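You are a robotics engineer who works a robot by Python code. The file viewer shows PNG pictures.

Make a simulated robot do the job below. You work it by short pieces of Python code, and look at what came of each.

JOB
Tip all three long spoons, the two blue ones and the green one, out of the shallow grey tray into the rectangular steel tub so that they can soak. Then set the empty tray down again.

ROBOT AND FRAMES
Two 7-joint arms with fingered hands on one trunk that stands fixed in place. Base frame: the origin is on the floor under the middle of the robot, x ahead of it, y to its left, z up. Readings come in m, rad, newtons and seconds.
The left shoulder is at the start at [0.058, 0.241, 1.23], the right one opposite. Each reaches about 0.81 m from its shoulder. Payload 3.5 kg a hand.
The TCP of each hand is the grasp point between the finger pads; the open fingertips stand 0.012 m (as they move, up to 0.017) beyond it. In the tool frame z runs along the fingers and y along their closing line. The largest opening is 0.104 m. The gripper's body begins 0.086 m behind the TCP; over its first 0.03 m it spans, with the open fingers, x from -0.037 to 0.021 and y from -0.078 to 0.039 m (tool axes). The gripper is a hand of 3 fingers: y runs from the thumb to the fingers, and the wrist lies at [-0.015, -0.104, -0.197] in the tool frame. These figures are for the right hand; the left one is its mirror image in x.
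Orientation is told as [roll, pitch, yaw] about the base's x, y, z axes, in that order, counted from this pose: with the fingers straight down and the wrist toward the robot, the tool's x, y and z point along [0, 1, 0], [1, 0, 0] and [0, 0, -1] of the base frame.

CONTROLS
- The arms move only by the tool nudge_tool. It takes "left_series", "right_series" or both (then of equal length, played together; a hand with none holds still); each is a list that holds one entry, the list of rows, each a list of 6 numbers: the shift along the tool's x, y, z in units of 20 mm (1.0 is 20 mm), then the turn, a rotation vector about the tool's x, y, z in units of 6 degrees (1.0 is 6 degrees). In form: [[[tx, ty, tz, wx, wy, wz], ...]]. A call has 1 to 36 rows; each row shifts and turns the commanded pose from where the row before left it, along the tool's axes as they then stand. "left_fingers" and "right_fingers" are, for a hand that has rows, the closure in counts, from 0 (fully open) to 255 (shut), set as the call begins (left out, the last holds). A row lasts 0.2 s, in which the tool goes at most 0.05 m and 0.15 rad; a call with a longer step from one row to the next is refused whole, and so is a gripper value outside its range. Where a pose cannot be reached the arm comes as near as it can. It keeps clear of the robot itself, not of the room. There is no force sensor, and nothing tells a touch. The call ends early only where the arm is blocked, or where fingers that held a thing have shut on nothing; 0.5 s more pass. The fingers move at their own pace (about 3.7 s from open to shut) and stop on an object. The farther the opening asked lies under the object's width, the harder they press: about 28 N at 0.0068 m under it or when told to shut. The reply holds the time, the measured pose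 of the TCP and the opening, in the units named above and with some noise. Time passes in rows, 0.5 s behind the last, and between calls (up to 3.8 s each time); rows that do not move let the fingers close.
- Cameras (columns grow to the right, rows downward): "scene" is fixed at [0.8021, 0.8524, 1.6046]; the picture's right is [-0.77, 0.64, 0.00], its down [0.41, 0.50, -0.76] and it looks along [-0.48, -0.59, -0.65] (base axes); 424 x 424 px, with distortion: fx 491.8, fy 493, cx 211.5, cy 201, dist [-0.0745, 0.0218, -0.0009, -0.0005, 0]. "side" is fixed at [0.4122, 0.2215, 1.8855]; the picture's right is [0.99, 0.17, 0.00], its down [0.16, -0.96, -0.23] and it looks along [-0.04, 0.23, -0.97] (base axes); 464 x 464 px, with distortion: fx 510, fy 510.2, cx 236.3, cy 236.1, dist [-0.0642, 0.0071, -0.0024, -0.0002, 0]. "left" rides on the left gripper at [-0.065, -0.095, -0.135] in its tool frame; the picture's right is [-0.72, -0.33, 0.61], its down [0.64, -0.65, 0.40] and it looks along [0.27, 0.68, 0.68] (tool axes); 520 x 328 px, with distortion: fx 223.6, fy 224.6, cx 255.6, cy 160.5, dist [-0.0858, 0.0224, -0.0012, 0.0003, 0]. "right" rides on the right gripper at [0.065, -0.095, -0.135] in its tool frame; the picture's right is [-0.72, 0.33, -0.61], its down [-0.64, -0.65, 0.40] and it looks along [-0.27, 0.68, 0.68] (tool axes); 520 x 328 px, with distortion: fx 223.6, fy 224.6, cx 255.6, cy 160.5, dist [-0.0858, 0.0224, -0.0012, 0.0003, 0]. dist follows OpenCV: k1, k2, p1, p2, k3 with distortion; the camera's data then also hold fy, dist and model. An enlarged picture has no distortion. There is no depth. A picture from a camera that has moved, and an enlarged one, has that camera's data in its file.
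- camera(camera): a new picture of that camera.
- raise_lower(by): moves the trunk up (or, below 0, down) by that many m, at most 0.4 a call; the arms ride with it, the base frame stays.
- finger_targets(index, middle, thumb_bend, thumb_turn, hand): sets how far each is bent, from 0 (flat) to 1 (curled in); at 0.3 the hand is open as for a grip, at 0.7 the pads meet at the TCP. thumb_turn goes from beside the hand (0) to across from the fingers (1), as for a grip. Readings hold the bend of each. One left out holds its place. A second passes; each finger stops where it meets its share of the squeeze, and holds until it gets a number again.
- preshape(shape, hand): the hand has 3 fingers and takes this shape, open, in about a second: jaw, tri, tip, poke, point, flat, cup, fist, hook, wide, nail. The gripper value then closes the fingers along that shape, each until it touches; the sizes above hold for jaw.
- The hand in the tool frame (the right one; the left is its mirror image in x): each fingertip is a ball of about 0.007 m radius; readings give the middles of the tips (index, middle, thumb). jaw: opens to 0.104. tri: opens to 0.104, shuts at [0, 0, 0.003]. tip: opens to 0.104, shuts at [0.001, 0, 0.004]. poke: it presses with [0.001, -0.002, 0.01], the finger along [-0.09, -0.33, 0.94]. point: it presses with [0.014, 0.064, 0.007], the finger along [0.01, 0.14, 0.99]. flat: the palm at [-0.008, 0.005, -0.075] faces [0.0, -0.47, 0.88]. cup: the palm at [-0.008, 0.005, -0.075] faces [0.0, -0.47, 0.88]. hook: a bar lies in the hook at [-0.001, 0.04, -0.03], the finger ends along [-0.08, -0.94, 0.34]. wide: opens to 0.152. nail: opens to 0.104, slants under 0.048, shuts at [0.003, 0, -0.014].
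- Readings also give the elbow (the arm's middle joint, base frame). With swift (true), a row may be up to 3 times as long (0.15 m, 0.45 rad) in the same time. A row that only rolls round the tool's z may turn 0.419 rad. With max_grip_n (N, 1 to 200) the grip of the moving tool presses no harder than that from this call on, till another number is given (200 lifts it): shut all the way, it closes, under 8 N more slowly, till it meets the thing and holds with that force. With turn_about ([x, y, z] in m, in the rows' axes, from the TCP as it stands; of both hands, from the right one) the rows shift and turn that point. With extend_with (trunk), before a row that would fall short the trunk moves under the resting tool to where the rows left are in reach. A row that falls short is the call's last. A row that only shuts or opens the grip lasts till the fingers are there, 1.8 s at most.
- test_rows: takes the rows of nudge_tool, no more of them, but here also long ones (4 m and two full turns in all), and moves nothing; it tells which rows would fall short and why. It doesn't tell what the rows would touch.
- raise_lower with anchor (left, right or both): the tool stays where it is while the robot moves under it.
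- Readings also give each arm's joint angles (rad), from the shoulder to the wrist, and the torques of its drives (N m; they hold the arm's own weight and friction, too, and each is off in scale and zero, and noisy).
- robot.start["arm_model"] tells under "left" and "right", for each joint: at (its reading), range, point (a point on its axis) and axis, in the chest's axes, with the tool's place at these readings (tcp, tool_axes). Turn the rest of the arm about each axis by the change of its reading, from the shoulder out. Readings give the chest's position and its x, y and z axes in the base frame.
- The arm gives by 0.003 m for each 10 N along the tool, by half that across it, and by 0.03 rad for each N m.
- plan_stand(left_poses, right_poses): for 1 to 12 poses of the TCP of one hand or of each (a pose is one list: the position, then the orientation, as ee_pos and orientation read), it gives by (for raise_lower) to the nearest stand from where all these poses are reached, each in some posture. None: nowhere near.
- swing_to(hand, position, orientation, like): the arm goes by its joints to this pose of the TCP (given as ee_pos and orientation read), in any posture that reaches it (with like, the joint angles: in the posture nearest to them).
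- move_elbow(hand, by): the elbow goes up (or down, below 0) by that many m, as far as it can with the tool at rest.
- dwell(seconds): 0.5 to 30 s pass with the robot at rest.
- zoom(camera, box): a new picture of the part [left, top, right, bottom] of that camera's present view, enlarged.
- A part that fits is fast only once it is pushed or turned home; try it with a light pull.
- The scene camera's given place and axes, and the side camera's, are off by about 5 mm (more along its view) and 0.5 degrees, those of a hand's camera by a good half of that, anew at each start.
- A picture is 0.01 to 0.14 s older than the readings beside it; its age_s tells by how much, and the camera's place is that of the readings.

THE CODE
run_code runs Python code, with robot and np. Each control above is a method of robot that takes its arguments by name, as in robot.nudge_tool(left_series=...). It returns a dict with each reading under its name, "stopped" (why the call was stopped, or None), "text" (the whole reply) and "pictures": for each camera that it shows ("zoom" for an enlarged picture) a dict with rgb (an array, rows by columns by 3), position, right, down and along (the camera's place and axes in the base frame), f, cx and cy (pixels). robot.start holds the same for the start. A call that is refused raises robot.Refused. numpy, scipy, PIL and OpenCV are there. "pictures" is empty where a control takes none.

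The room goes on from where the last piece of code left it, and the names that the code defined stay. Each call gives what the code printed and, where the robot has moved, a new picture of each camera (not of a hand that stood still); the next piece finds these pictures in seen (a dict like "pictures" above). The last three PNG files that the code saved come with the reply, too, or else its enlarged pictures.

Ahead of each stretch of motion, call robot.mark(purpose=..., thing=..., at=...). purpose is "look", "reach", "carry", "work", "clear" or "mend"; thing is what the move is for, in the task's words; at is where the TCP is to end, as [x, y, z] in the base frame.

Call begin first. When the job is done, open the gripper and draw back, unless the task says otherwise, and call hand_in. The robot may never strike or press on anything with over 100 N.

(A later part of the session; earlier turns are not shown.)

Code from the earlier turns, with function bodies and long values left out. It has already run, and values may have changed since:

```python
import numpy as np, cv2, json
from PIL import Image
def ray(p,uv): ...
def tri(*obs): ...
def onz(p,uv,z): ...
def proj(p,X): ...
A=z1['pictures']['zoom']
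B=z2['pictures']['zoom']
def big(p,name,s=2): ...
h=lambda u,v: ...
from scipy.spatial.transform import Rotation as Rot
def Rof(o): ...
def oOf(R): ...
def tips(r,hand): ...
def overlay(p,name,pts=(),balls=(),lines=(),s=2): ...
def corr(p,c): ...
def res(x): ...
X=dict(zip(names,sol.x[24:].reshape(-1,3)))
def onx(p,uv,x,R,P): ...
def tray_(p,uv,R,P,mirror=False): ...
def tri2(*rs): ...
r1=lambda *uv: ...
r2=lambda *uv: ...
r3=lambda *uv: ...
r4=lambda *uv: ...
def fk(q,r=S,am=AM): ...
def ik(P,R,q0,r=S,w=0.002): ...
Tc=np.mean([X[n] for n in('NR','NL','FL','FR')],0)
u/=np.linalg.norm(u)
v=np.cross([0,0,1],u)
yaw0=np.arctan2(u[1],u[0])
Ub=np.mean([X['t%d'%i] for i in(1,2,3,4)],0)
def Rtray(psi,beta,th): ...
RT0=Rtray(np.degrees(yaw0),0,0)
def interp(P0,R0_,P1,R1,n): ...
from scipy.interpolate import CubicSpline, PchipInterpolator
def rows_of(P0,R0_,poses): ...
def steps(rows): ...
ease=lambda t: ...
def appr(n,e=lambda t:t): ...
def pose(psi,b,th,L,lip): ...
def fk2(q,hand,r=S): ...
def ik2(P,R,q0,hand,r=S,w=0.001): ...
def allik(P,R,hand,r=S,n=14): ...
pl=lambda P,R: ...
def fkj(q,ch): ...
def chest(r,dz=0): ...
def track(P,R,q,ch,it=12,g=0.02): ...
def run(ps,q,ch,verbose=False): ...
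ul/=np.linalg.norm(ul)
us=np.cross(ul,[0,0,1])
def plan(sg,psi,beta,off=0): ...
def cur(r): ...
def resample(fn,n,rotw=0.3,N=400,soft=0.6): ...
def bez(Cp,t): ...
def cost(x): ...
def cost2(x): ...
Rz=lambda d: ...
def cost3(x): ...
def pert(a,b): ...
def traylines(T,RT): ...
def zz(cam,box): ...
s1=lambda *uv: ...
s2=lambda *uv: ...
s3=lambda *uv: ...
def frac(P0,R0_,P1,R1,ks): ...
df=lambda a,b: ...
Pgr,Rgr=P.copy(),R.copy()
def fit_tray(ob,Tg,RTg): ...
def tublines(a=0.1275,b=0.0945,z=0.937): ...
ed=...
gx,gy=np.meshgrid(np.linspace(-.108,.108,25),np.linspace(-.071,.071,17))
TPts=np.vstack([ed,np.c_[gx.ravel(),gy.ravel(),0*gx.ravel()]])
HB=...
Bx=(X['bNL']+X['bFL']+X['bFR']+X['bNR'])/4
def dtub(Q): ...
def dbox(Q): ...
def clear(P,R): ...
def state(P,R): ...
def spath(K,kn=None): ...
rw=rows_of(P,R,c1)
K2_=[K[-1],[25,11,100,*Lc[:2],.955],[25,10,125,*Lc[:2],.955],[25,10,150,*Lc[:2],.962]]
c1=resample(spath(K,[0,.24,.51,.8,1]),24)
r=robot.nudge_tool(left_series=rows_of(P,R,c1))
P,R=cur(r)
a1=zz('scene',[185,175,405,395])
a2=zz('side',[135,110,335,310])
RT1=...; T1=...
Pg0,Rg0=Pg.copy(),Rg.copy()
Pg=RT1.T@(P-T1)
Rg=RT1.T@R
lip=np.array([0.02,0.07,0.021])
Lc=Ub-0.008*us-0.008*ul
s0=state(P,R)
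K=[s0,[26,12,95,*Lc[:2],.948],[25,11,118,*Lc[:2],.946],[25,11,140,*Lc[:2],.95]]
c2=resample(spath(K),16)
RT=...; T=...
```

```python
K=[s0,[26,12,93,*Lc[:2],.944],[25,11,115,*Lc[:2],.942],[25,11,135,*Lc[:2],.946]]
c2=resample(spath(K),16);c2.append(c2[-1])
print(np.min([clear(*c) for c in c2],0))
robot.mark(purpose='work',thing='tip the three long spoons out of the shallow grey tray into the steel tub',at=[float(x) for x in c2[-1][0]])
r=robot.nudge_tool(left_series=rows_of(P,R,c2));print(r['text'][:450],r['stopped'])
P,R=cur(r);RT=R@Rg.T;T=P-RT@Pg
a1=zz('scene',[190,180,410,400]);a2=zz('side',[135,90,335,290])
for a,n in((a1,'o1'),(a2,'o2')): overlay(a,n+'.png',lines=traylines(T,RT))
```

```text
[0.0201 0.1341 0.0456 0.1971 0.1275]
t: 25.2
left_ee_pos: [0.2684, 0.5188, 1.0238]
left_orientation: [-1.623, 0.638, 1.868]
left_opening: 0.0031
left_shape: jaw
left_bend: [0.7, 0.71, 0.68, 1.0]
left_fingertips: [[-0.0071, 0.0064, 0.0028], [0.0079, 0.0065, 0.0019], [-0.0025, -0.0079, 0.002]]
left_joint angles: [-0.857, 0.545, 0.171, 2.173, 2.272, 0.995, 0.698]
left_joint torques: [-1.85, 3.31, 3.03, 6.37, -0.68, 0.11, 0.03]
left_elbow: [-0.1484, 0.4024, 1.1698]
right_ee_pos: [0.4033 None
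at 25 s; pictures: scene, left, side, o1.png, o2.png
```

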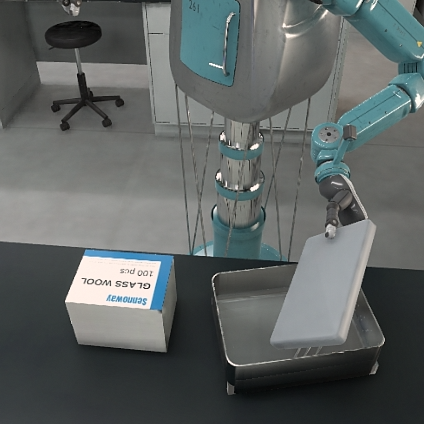

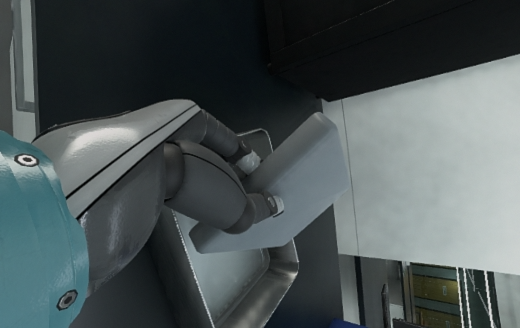

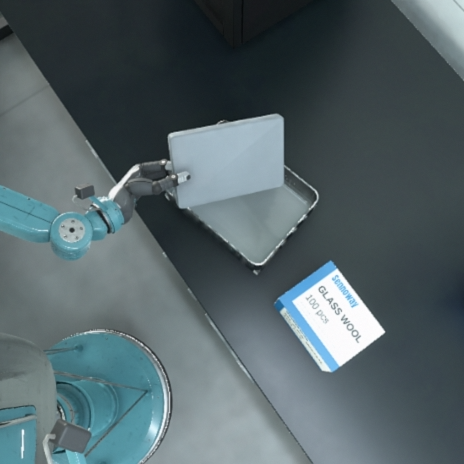

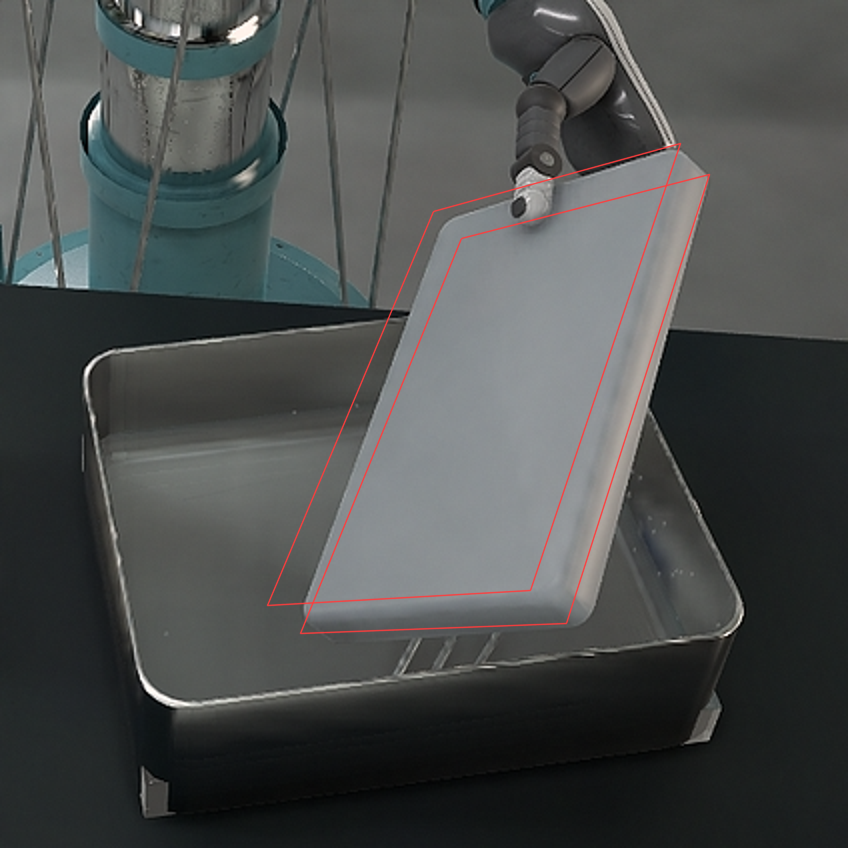

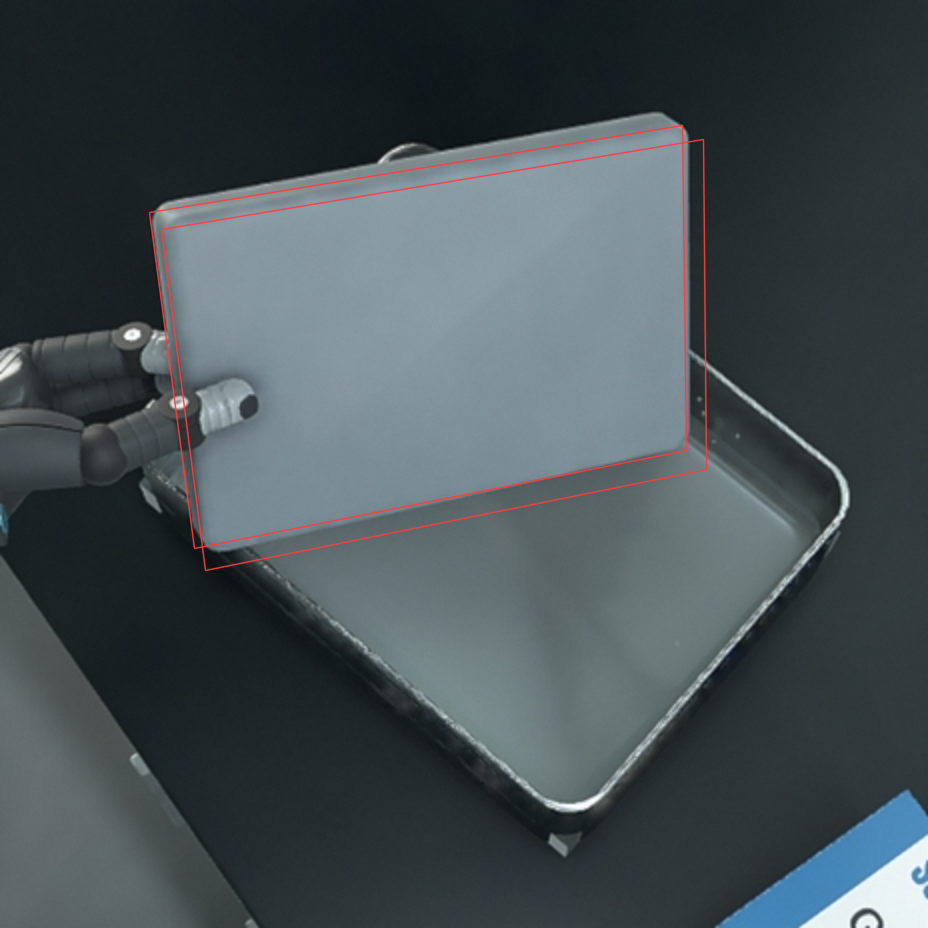

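```python
Pg,Rg=Pg0.copy(),Rg0.copy()
T0=np.array([Tc[0],Tc[1],0.968])
s0=state(P,R);Le=T0+RT0@lip+[0,0,0.027];print(s0,Le)
mix=lambda k:(1-k)*s0[3:5]+k*Le[:2]
K=[s0,[27,8,100,*mix(.05),.985],[32,3,52,*mix(.3),1.015],[39,0,15,*mix(.68),1.025],[np.degrees(yaw0),0,0,*Le]]
c3=resample(spath(K),24);rw=rows_of(P,R,c3);print(steps(rw))
cl=np.array([clear(*c) for c in c3]);print(cl.min(0),cl[:,0].round(3),cl[:,1].round(3))
t=robot.test_rows(left_series=rows_of(P,R,c3+[(T0+RT0@Pg,RT0@Rg)]))['text'];print(t)
if t.startswith('every') and cl.min()>0.018 and steps(rw)[1]<0.15:
    robot.mark(purpose='carry',thing='empty shallow grey tray',at=[float(x) for x in T0+RT0@Pg])
    r=robot.nudge_tool(left_series=rw);print(r['text'][:450],r['stopped'])
    P,R=cur(r);RT=R@Rg.T;T=P-RT@Pg
    a1=zz('scene',[30,175,200,345]);a2=zz('side',[250,235,420,405]);a3=zz('side',[155,110,330,285])
    for a,n in((a1,'o1'),(a2,'o2'),(a3,'o3')): overlay(a,n+'.png')
```

```text
[ 25.4867   9.1742 134.3804   0.3734   0.528    0.947 ] [0.533  0.3856 1.016 ]
(np.float64(0.025), np.float64(0.116))
[0.0219 0.027  0.0495 0.0307 0.0457] [0.022 0.026 0.03  0.034 0.038 0.043 0.048 0.053 0.058 0.058 0.058 0.058
 0.059 0.06  0.062 0.064 0.066 0.067 0.068 0.069 0.075 0.084 0.093 0.099] [0.161 0.16  0.158 0.155 0.152 0.149 0.146 0.142 0.138 0.132 0.125 0.118
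 0.11  0.101 0.091 0.081 0.072 0.063 0.054 0.046 0.039 0.034 0.029 0.027]
every row is in reach
left fingertips at the last pose, as now bent (base frame): [[0.512, 0.257, 0.978], [0.501, 0.269, 0.979], [0.505, 0.26, 0.964]]
t: 30.3
left_ee_pos: [0.5036, 0.2603, 0.9996]
left_orientation: [0.551, -1.306, 0.159]
left_opening: 0.0028
left_shape: jaw
left_bend: [0.71, 0.7, 0.68, 1.0]
left_fingertips: [[-0.0071, 0.006, 0.0033], [0.0096, 0.0077, 0.0027], [0.0006, -0.0077, 0.0028]]
left_joint angles: [0.155, 0.096, -0.536, 1.216, 1.168, 1.302, -1.244]
left_joint torques: [8.24, -0.65, 0.48, 7.15, -0.65, 0.7, 0.05]
left_elbow: [0.0904, 0.2532, 1.0542]
right_ee_pos: [0.4033,  None
at 30 s; pictures: scene, left, side, o1.png, o2.png, o3.png
```

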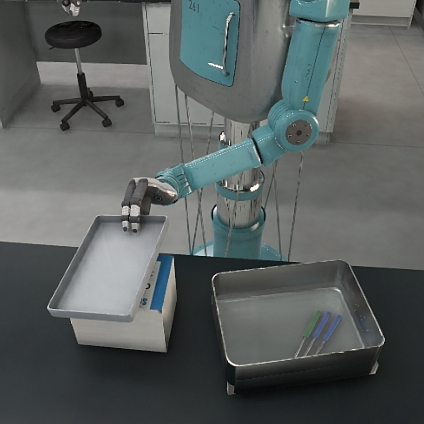

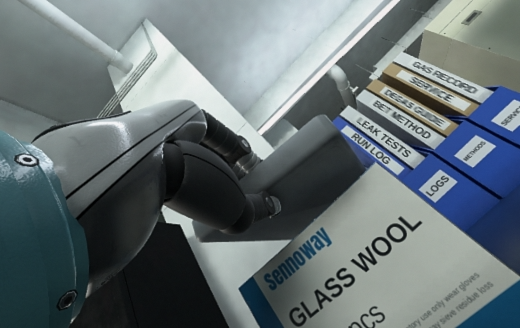

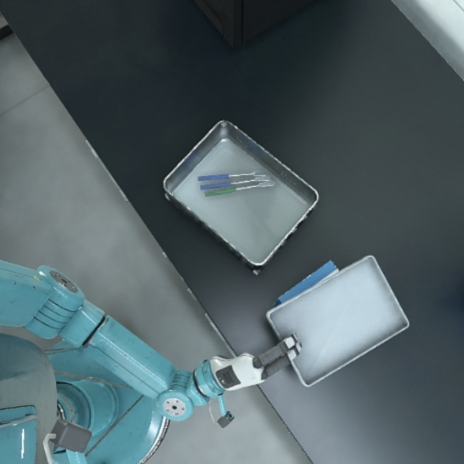

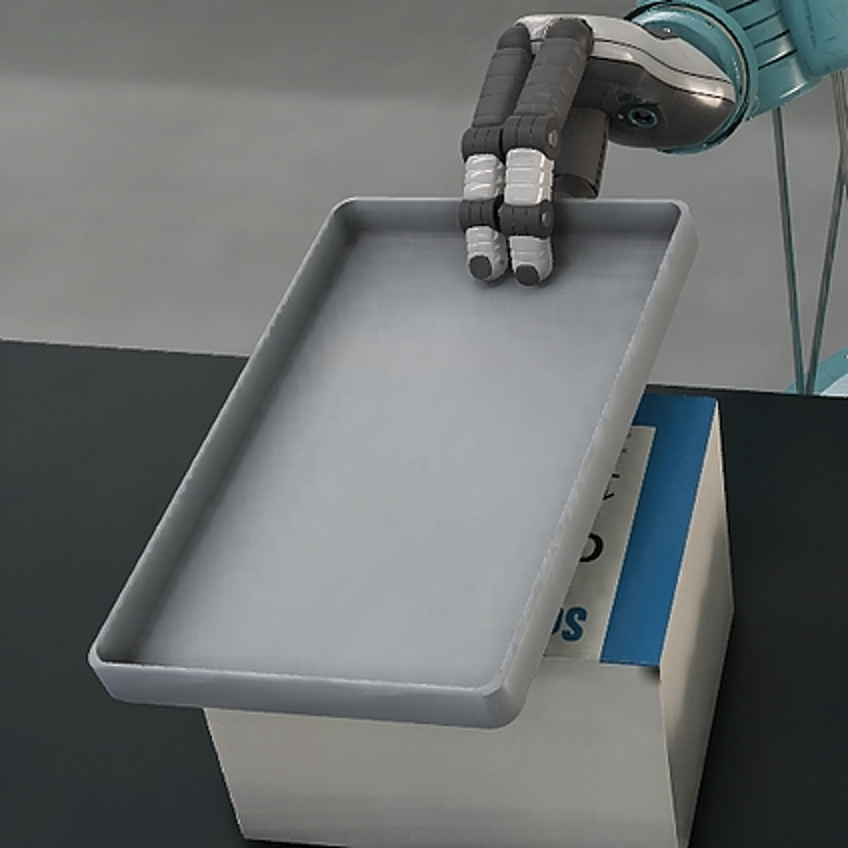

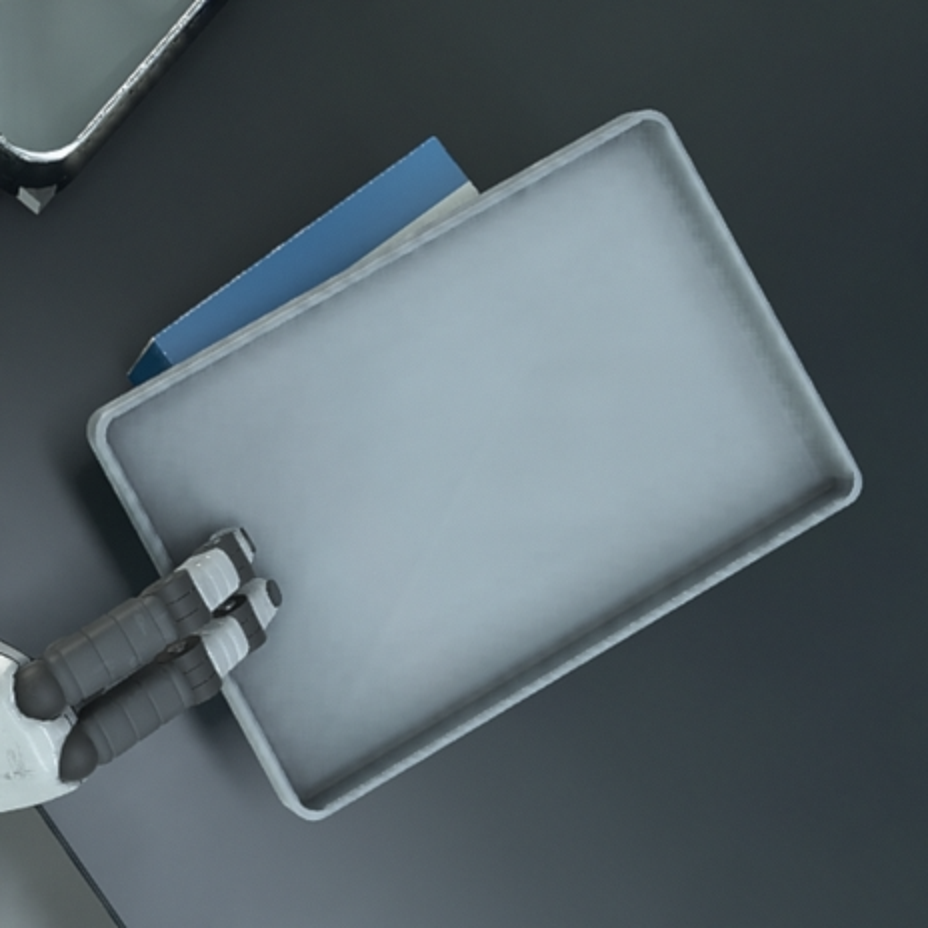

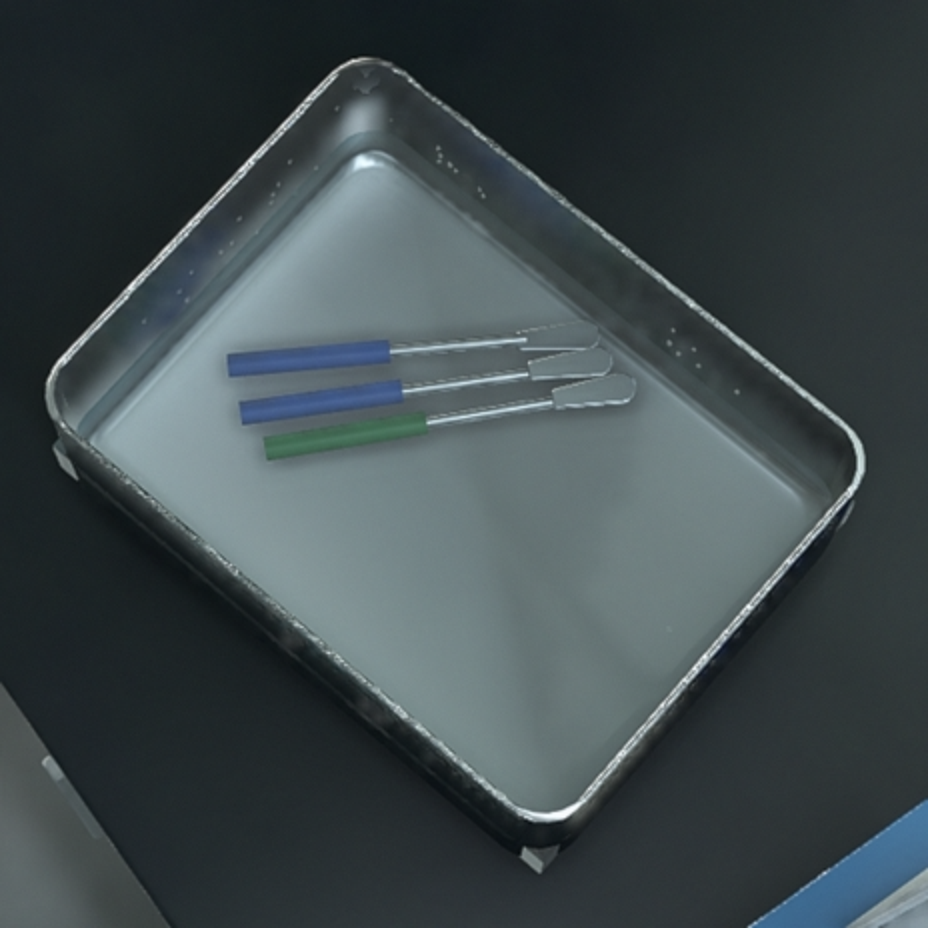

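```python
T1,RT1=fit_tray([(a1,'NR',(343,200)),(a1,'NL',(684,204)),(a1,'FL',(494,691)),(a1,'FR',(93,661)),(a2,'NR',(309,815)),(a2,'NL',(100,424)),(a2,'FL',(656,116)),(a2,'FR',(858,489))],T,RT)
Pg=RT1.T@(P-T1);Rg=RT1.T@R;print(Pg)
RTe=Rtray(np.degrees(yaw0)-2,0,0);Te=T0+[0,0,0.0003]
Pd,Rd=Te+RTe@Pg,RTe@Rg
rv=Rot.from_matrix(R.T@Rd).as_rotvec()
c4=[(P+(Pd-P)*np.array([a,a,b]),R@Rot.from_rotvec(rv*a).as_matrix()) for a,b in zip([.15,.45,.75,.93,1,1,1],[.06,.22,.44,.66,.83,.94,1])]
for p,M in c4:
    RT=M@Rg.T;Q=p-RT@Pg+TPts@RT.T;print(state(p,M).round(3),clear(p,M).round(4),Q[:,2].min().round(4))
t=robot.test_rows(left_series=rows_of(P,R,c4))['text'];print(t,Pd,Pgr)
if t.startswith('every') and abs(Pd[2]-Pgr[2])<0.004:
    robot.mark(purpose='carry',thing='empty shallow grey tray',at=[float(x) for x in Pd])
    r=robot.nudge_tool(left_series=rows_of(P,R,c4));print(r['text'][:450],r['stopped'])
    P,R=cur(r)
    a1=zz('scene',[35,190,205,360]);a2=zz('side',[250,235,420,405]);a3=zz('left',[170,90,420,290])
    for a,n in((a1,'o1'),(a2,'o2'),(a3,'o3')): overlay(a,n+'.png',lines=traylines(Te,RTe))
```

```text
fit 1.2 [0.5735 0.314  0.9905] [ 38.4859   3.16   -10.0952]
[-0.0885  0.0022  0.0039]
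[39.091  2.639 -8.595  0.548  0.38   1.02 ] [0.107  0.0089 0.1552 0.0288 0.0412] 0.9741
[40.342  1.645 -5.58   0.543  0.382  1.014] [0.1009 0.0102 0.1533 0.0263 0.0323] 0.9769
[41.643  0.718 -2.545  0.539  0.385  1.006] [0.0942 0.0105 0.1511 0.0237 0.0222] 0.9779
[42.446  0.196 -0.714  0.536  0.386  0.999] [0.0893 0.0082 0.1494 0.0223 0.014 ] 0.976
[42.763  0.     0.     0.535  0.387  0.994] [0.0865 0.005  0.1483 0.022  0.0085] 0.973
[42.763  0.     0.     0.535  0.387  0.991] [0.0853 0.0019 0.1477 0.022  0.0055] 0.9699
[42.763  0.     0.     0.535  0.387  0.989] [0.0847 0.0003 0.1475 0.022  0.0039] 0.9683
every row is in reach
left fingertips at the last pose, as now bent (base frame): [[0.51, 0.261, 0.978], [0.498, 0.274, 0.978], [0.503, 0.264, 0.965]] [0.5016 0.2633 0.9722] [0.5016 0.26   0.9717]
t: 32.0
left_ee_pos: [0.5035, 0.263, 0.9741]
left_orientation: [-0.225, -1.389, 0.993]
left_opening: 0.0034
left_shape: jaw
left_bend: [0.71, 0.7, 0.68, 1.0]
left_fingertips: [[-0.008, 0.0059, 0.0026], [0.0076, 0.0071, 0.0027], [-0.0011, -0.0068, 0.0028]]
left_joint angles: [0.295, -0.023, -0.518, 0.819, 1.127, 1.543, -0.922]
left_joint torques: [8.95, -1.72, 0.22, 5.79, -0.57, 0.73, 0.09]
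left_elbow: [0.134, 0.218, 1.0677]
right_ee_pos: [0.4032, None
at 32 s; pictures: scene, left, side, o1.png, o2.png, o3.png
```

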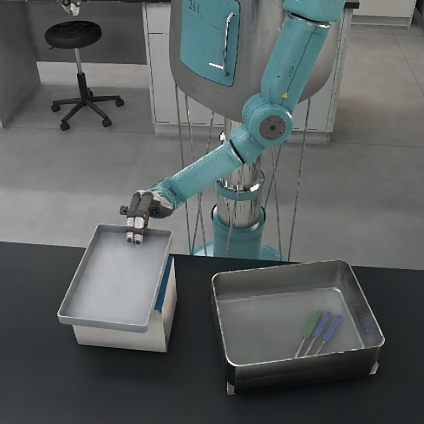

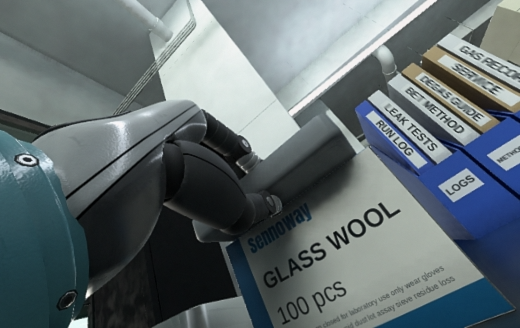

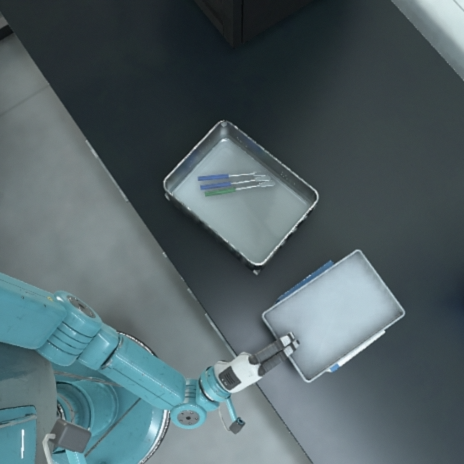

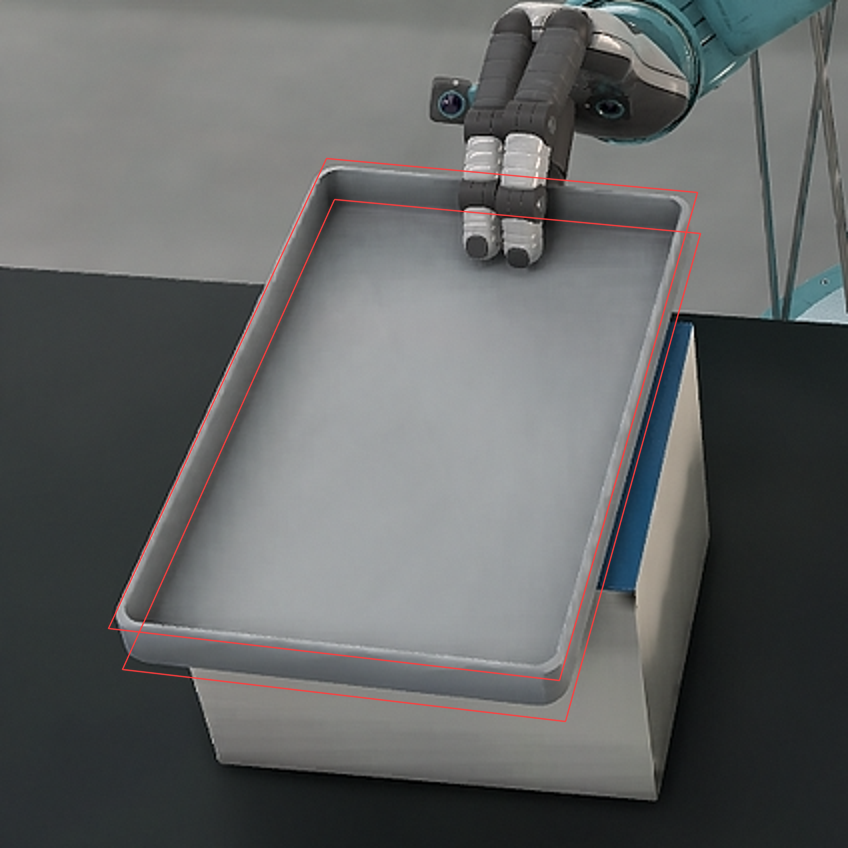

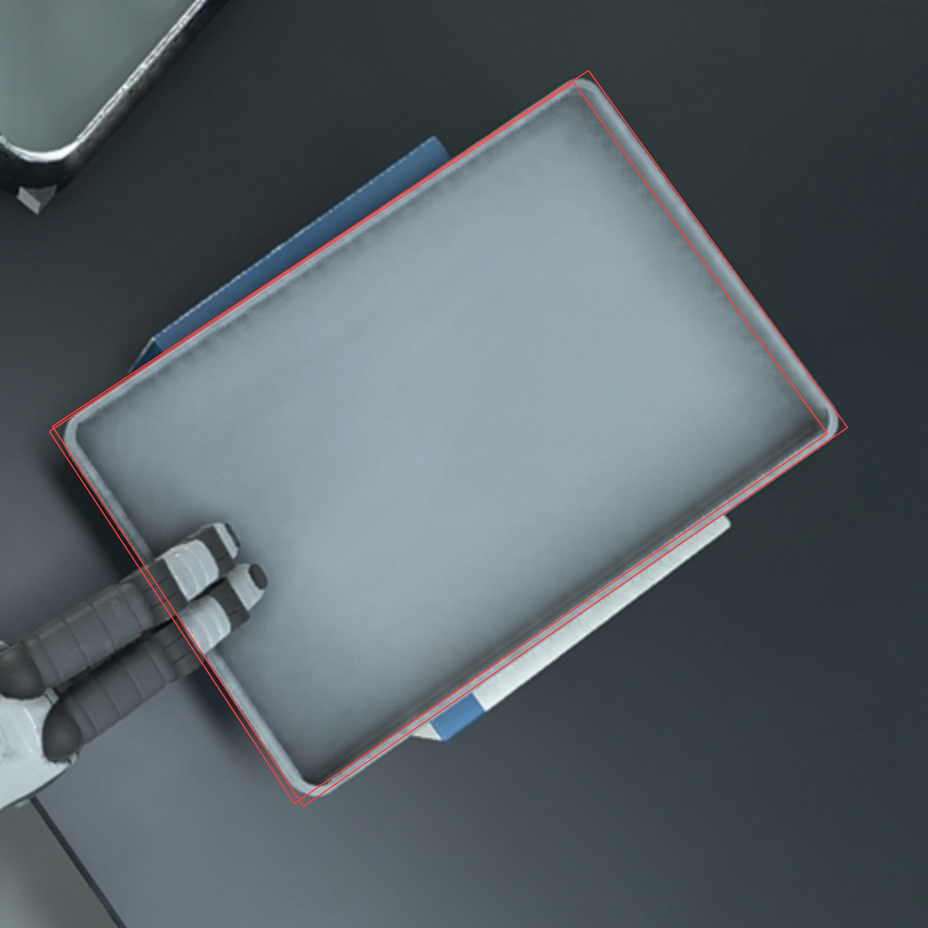

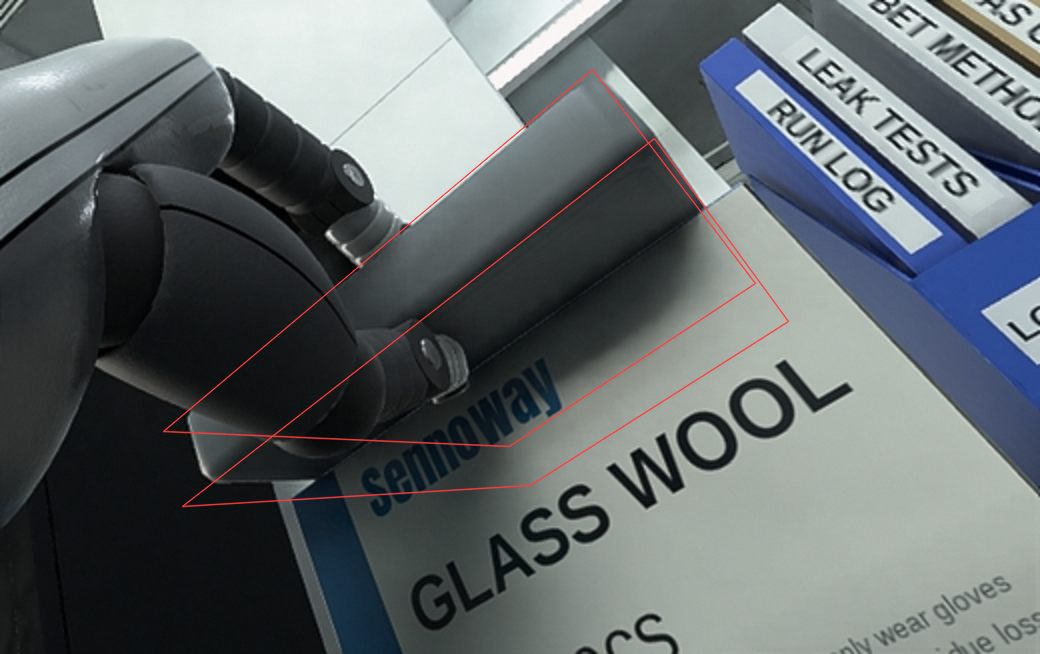

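```python
P,R=cur(r)
Pend=P-0.115*u+0.035*v+[0,0,0.07];Rend=Rz(-22)@R
rv=Rot.from_matrix(R.T@Rend).as_rotvec()
fn=lambda t:(bez([P,P-0.06*u+0.004*v,P-0.10*u+0.02*v+[0,0,.01],Pend],t),R@Rot.from_rotvec(rv*(1-(1-t)**1.5)).as_matrix())
c5=resample(fn,9);rw=rows_of(P,R,c5);print(steps(rw))
t=robot.test_rows(left_series=rw)['text'];print(t)
if t.startswith('every'):
    robot.mark(purpose='clear',thing='empty shallow grey tray',at=[float(x) for x in Pend])
    r=robot.nudge_tool(left_series=[[[0.]*6]*8],left_fingers=105);print(r['text'][:300],r['stopped'])
    tp=tips(r,'left');print(tp)
    if tp[:2,2].min()-0.0075>0.989+0.005 and tp[2,2]+0.008<0.962:
        r=robot.nudge_tool(left_series=rw,left_fingers=0);print(r['text'][:450],r['stopped'])
    B2=robot.zoom(camera='side',box=[250,235,415,400])['pictures']['zoom']
    A2=robot.zoom(camera='scene',box=[40,205,200,365])['pictures']['zoom']
    Image.fromarray(np.vstack([np.hstack([B['rgb'][:424],A['rgb']]),np.hstack([B2['rgb'][:424],A2['rgb']])])).save('o1.png')
    overlay(zz('side',[155,110,330,285]),'o2.png',lines=tublines());overlay(zz('scene',[195,230,400,420]),'o3.png',lines=tublines())
```

```text
(np.float64(0.0242), np.float64(0.065))
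every row is in reach
left fingertips at the last pose, as now bent (base frame): [[0.402, 0.202, 1.048], [0.397, 0.217, 1.048], [0.397, 0.206, 1.035]]
t: 35.2
left_ee_pos: [0.5033, 0.2629, 0.9744]
left_orientation: [-0.231, -1.391, 1.001]
left_opening: 0.0605
left_shape: jaw
left_bend: [0.46, 0.46, 0.48, 1.0]
left_fingertips: [[-0.0065, 0.0386, 0.0039], [0.0109, 0.038, 0.0031], [0.0006, -0.0393, 0.0025]]
left_joint angles: [0.297, -0.023, -0.52, 0 None
[[0.5143 0.2667 1.012 ]
 [0.5016 0.2785 1.0108]
 [0.5009 0.2591 0.9353]]
t: 37.5
left_ee_pos: [0.3957, 0.2074, 1.0425]
left_orientation: [-0.223, -1.386, 0.609]
left_opening: 0.0957
left_shape: jaw
left_bend: [0.31, 0.3, 0.34, 0.97]
left_fingertips: [[-0.0059, 0.0591, 0.0028], [0.0115, 0.0588, 0.0038], [-0.001, -0.06, 0.0008]]
left_joint angles: [-0.188, 0.29, -0.672, 1.724, 1.073, 1.269, -1.119]
left_joint torques: [2.77, -0.01, 0.47, 6.45, -0.42, 0.55, 0.06]
left_elbow: [-0.0096, 0.3102, 1.0597]
right_ee_pos: [0.403 None
at 38 s; pictures: scene, left, side, o1.png, o2.png, o3.png
```

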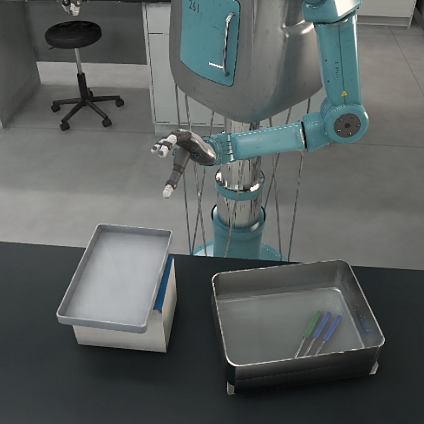

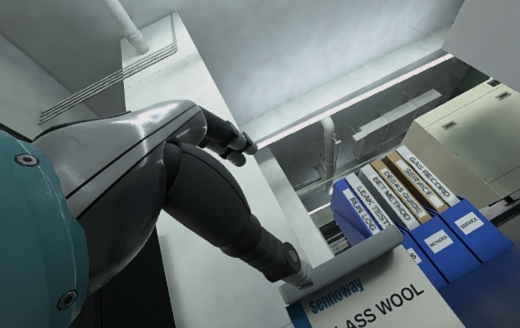

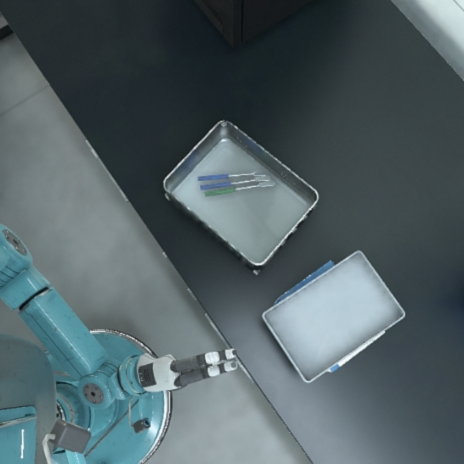

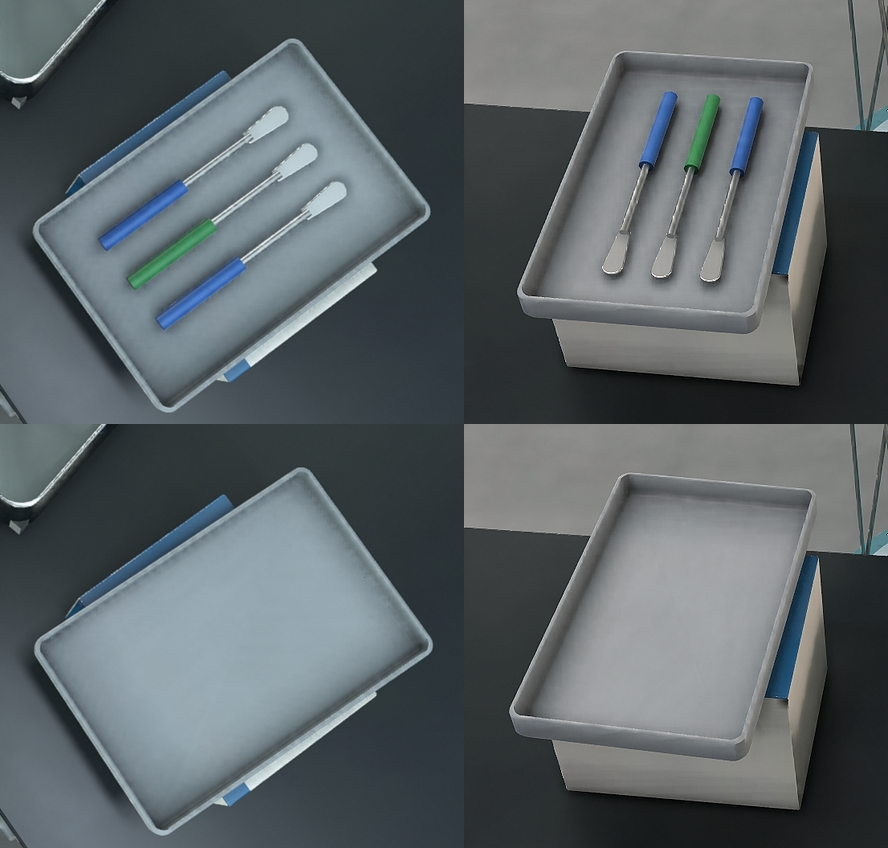

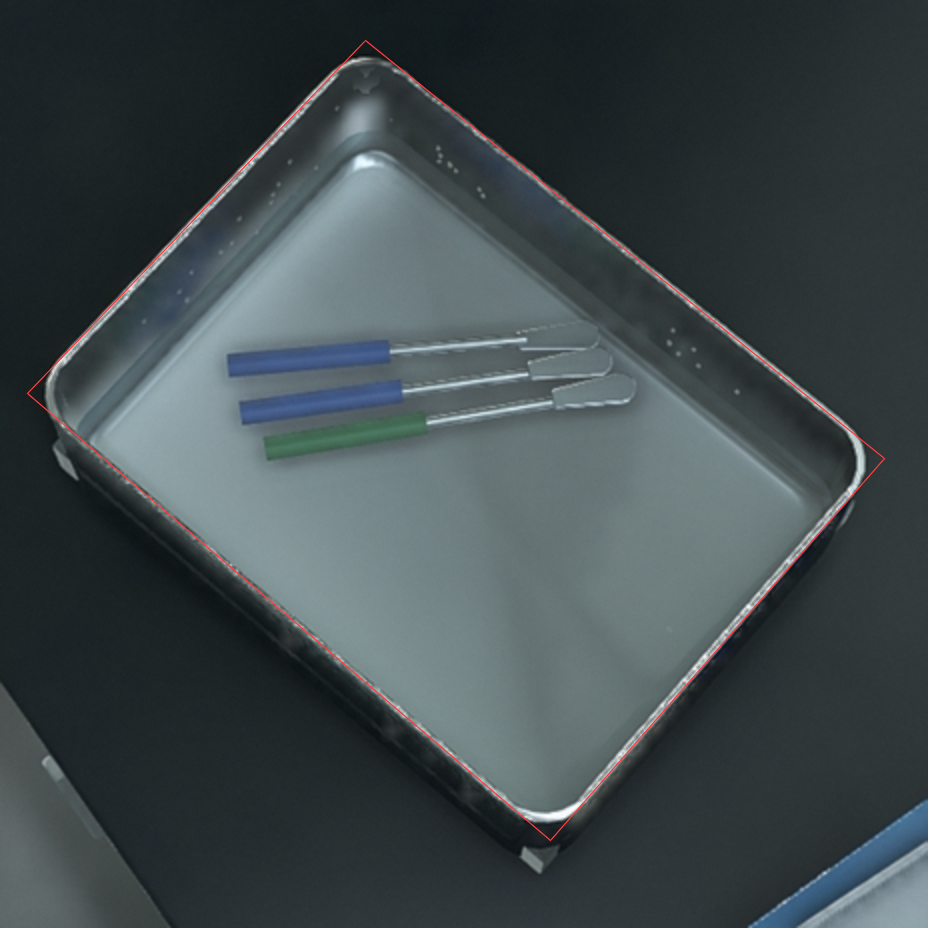

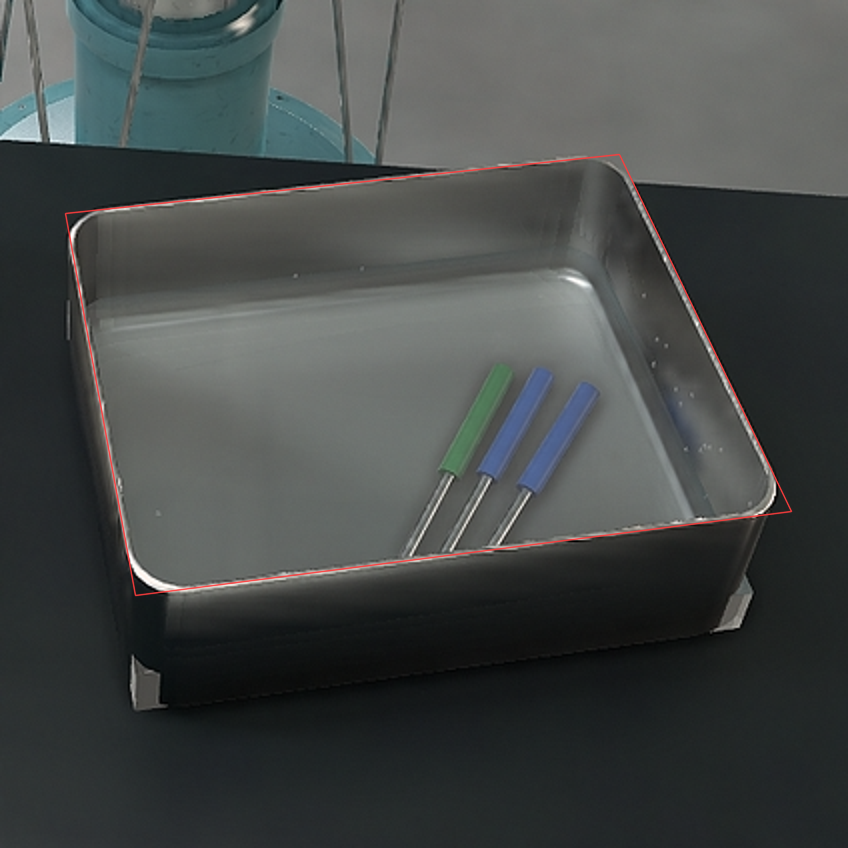

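Request:
hand_in()

```text
Handed in.
```

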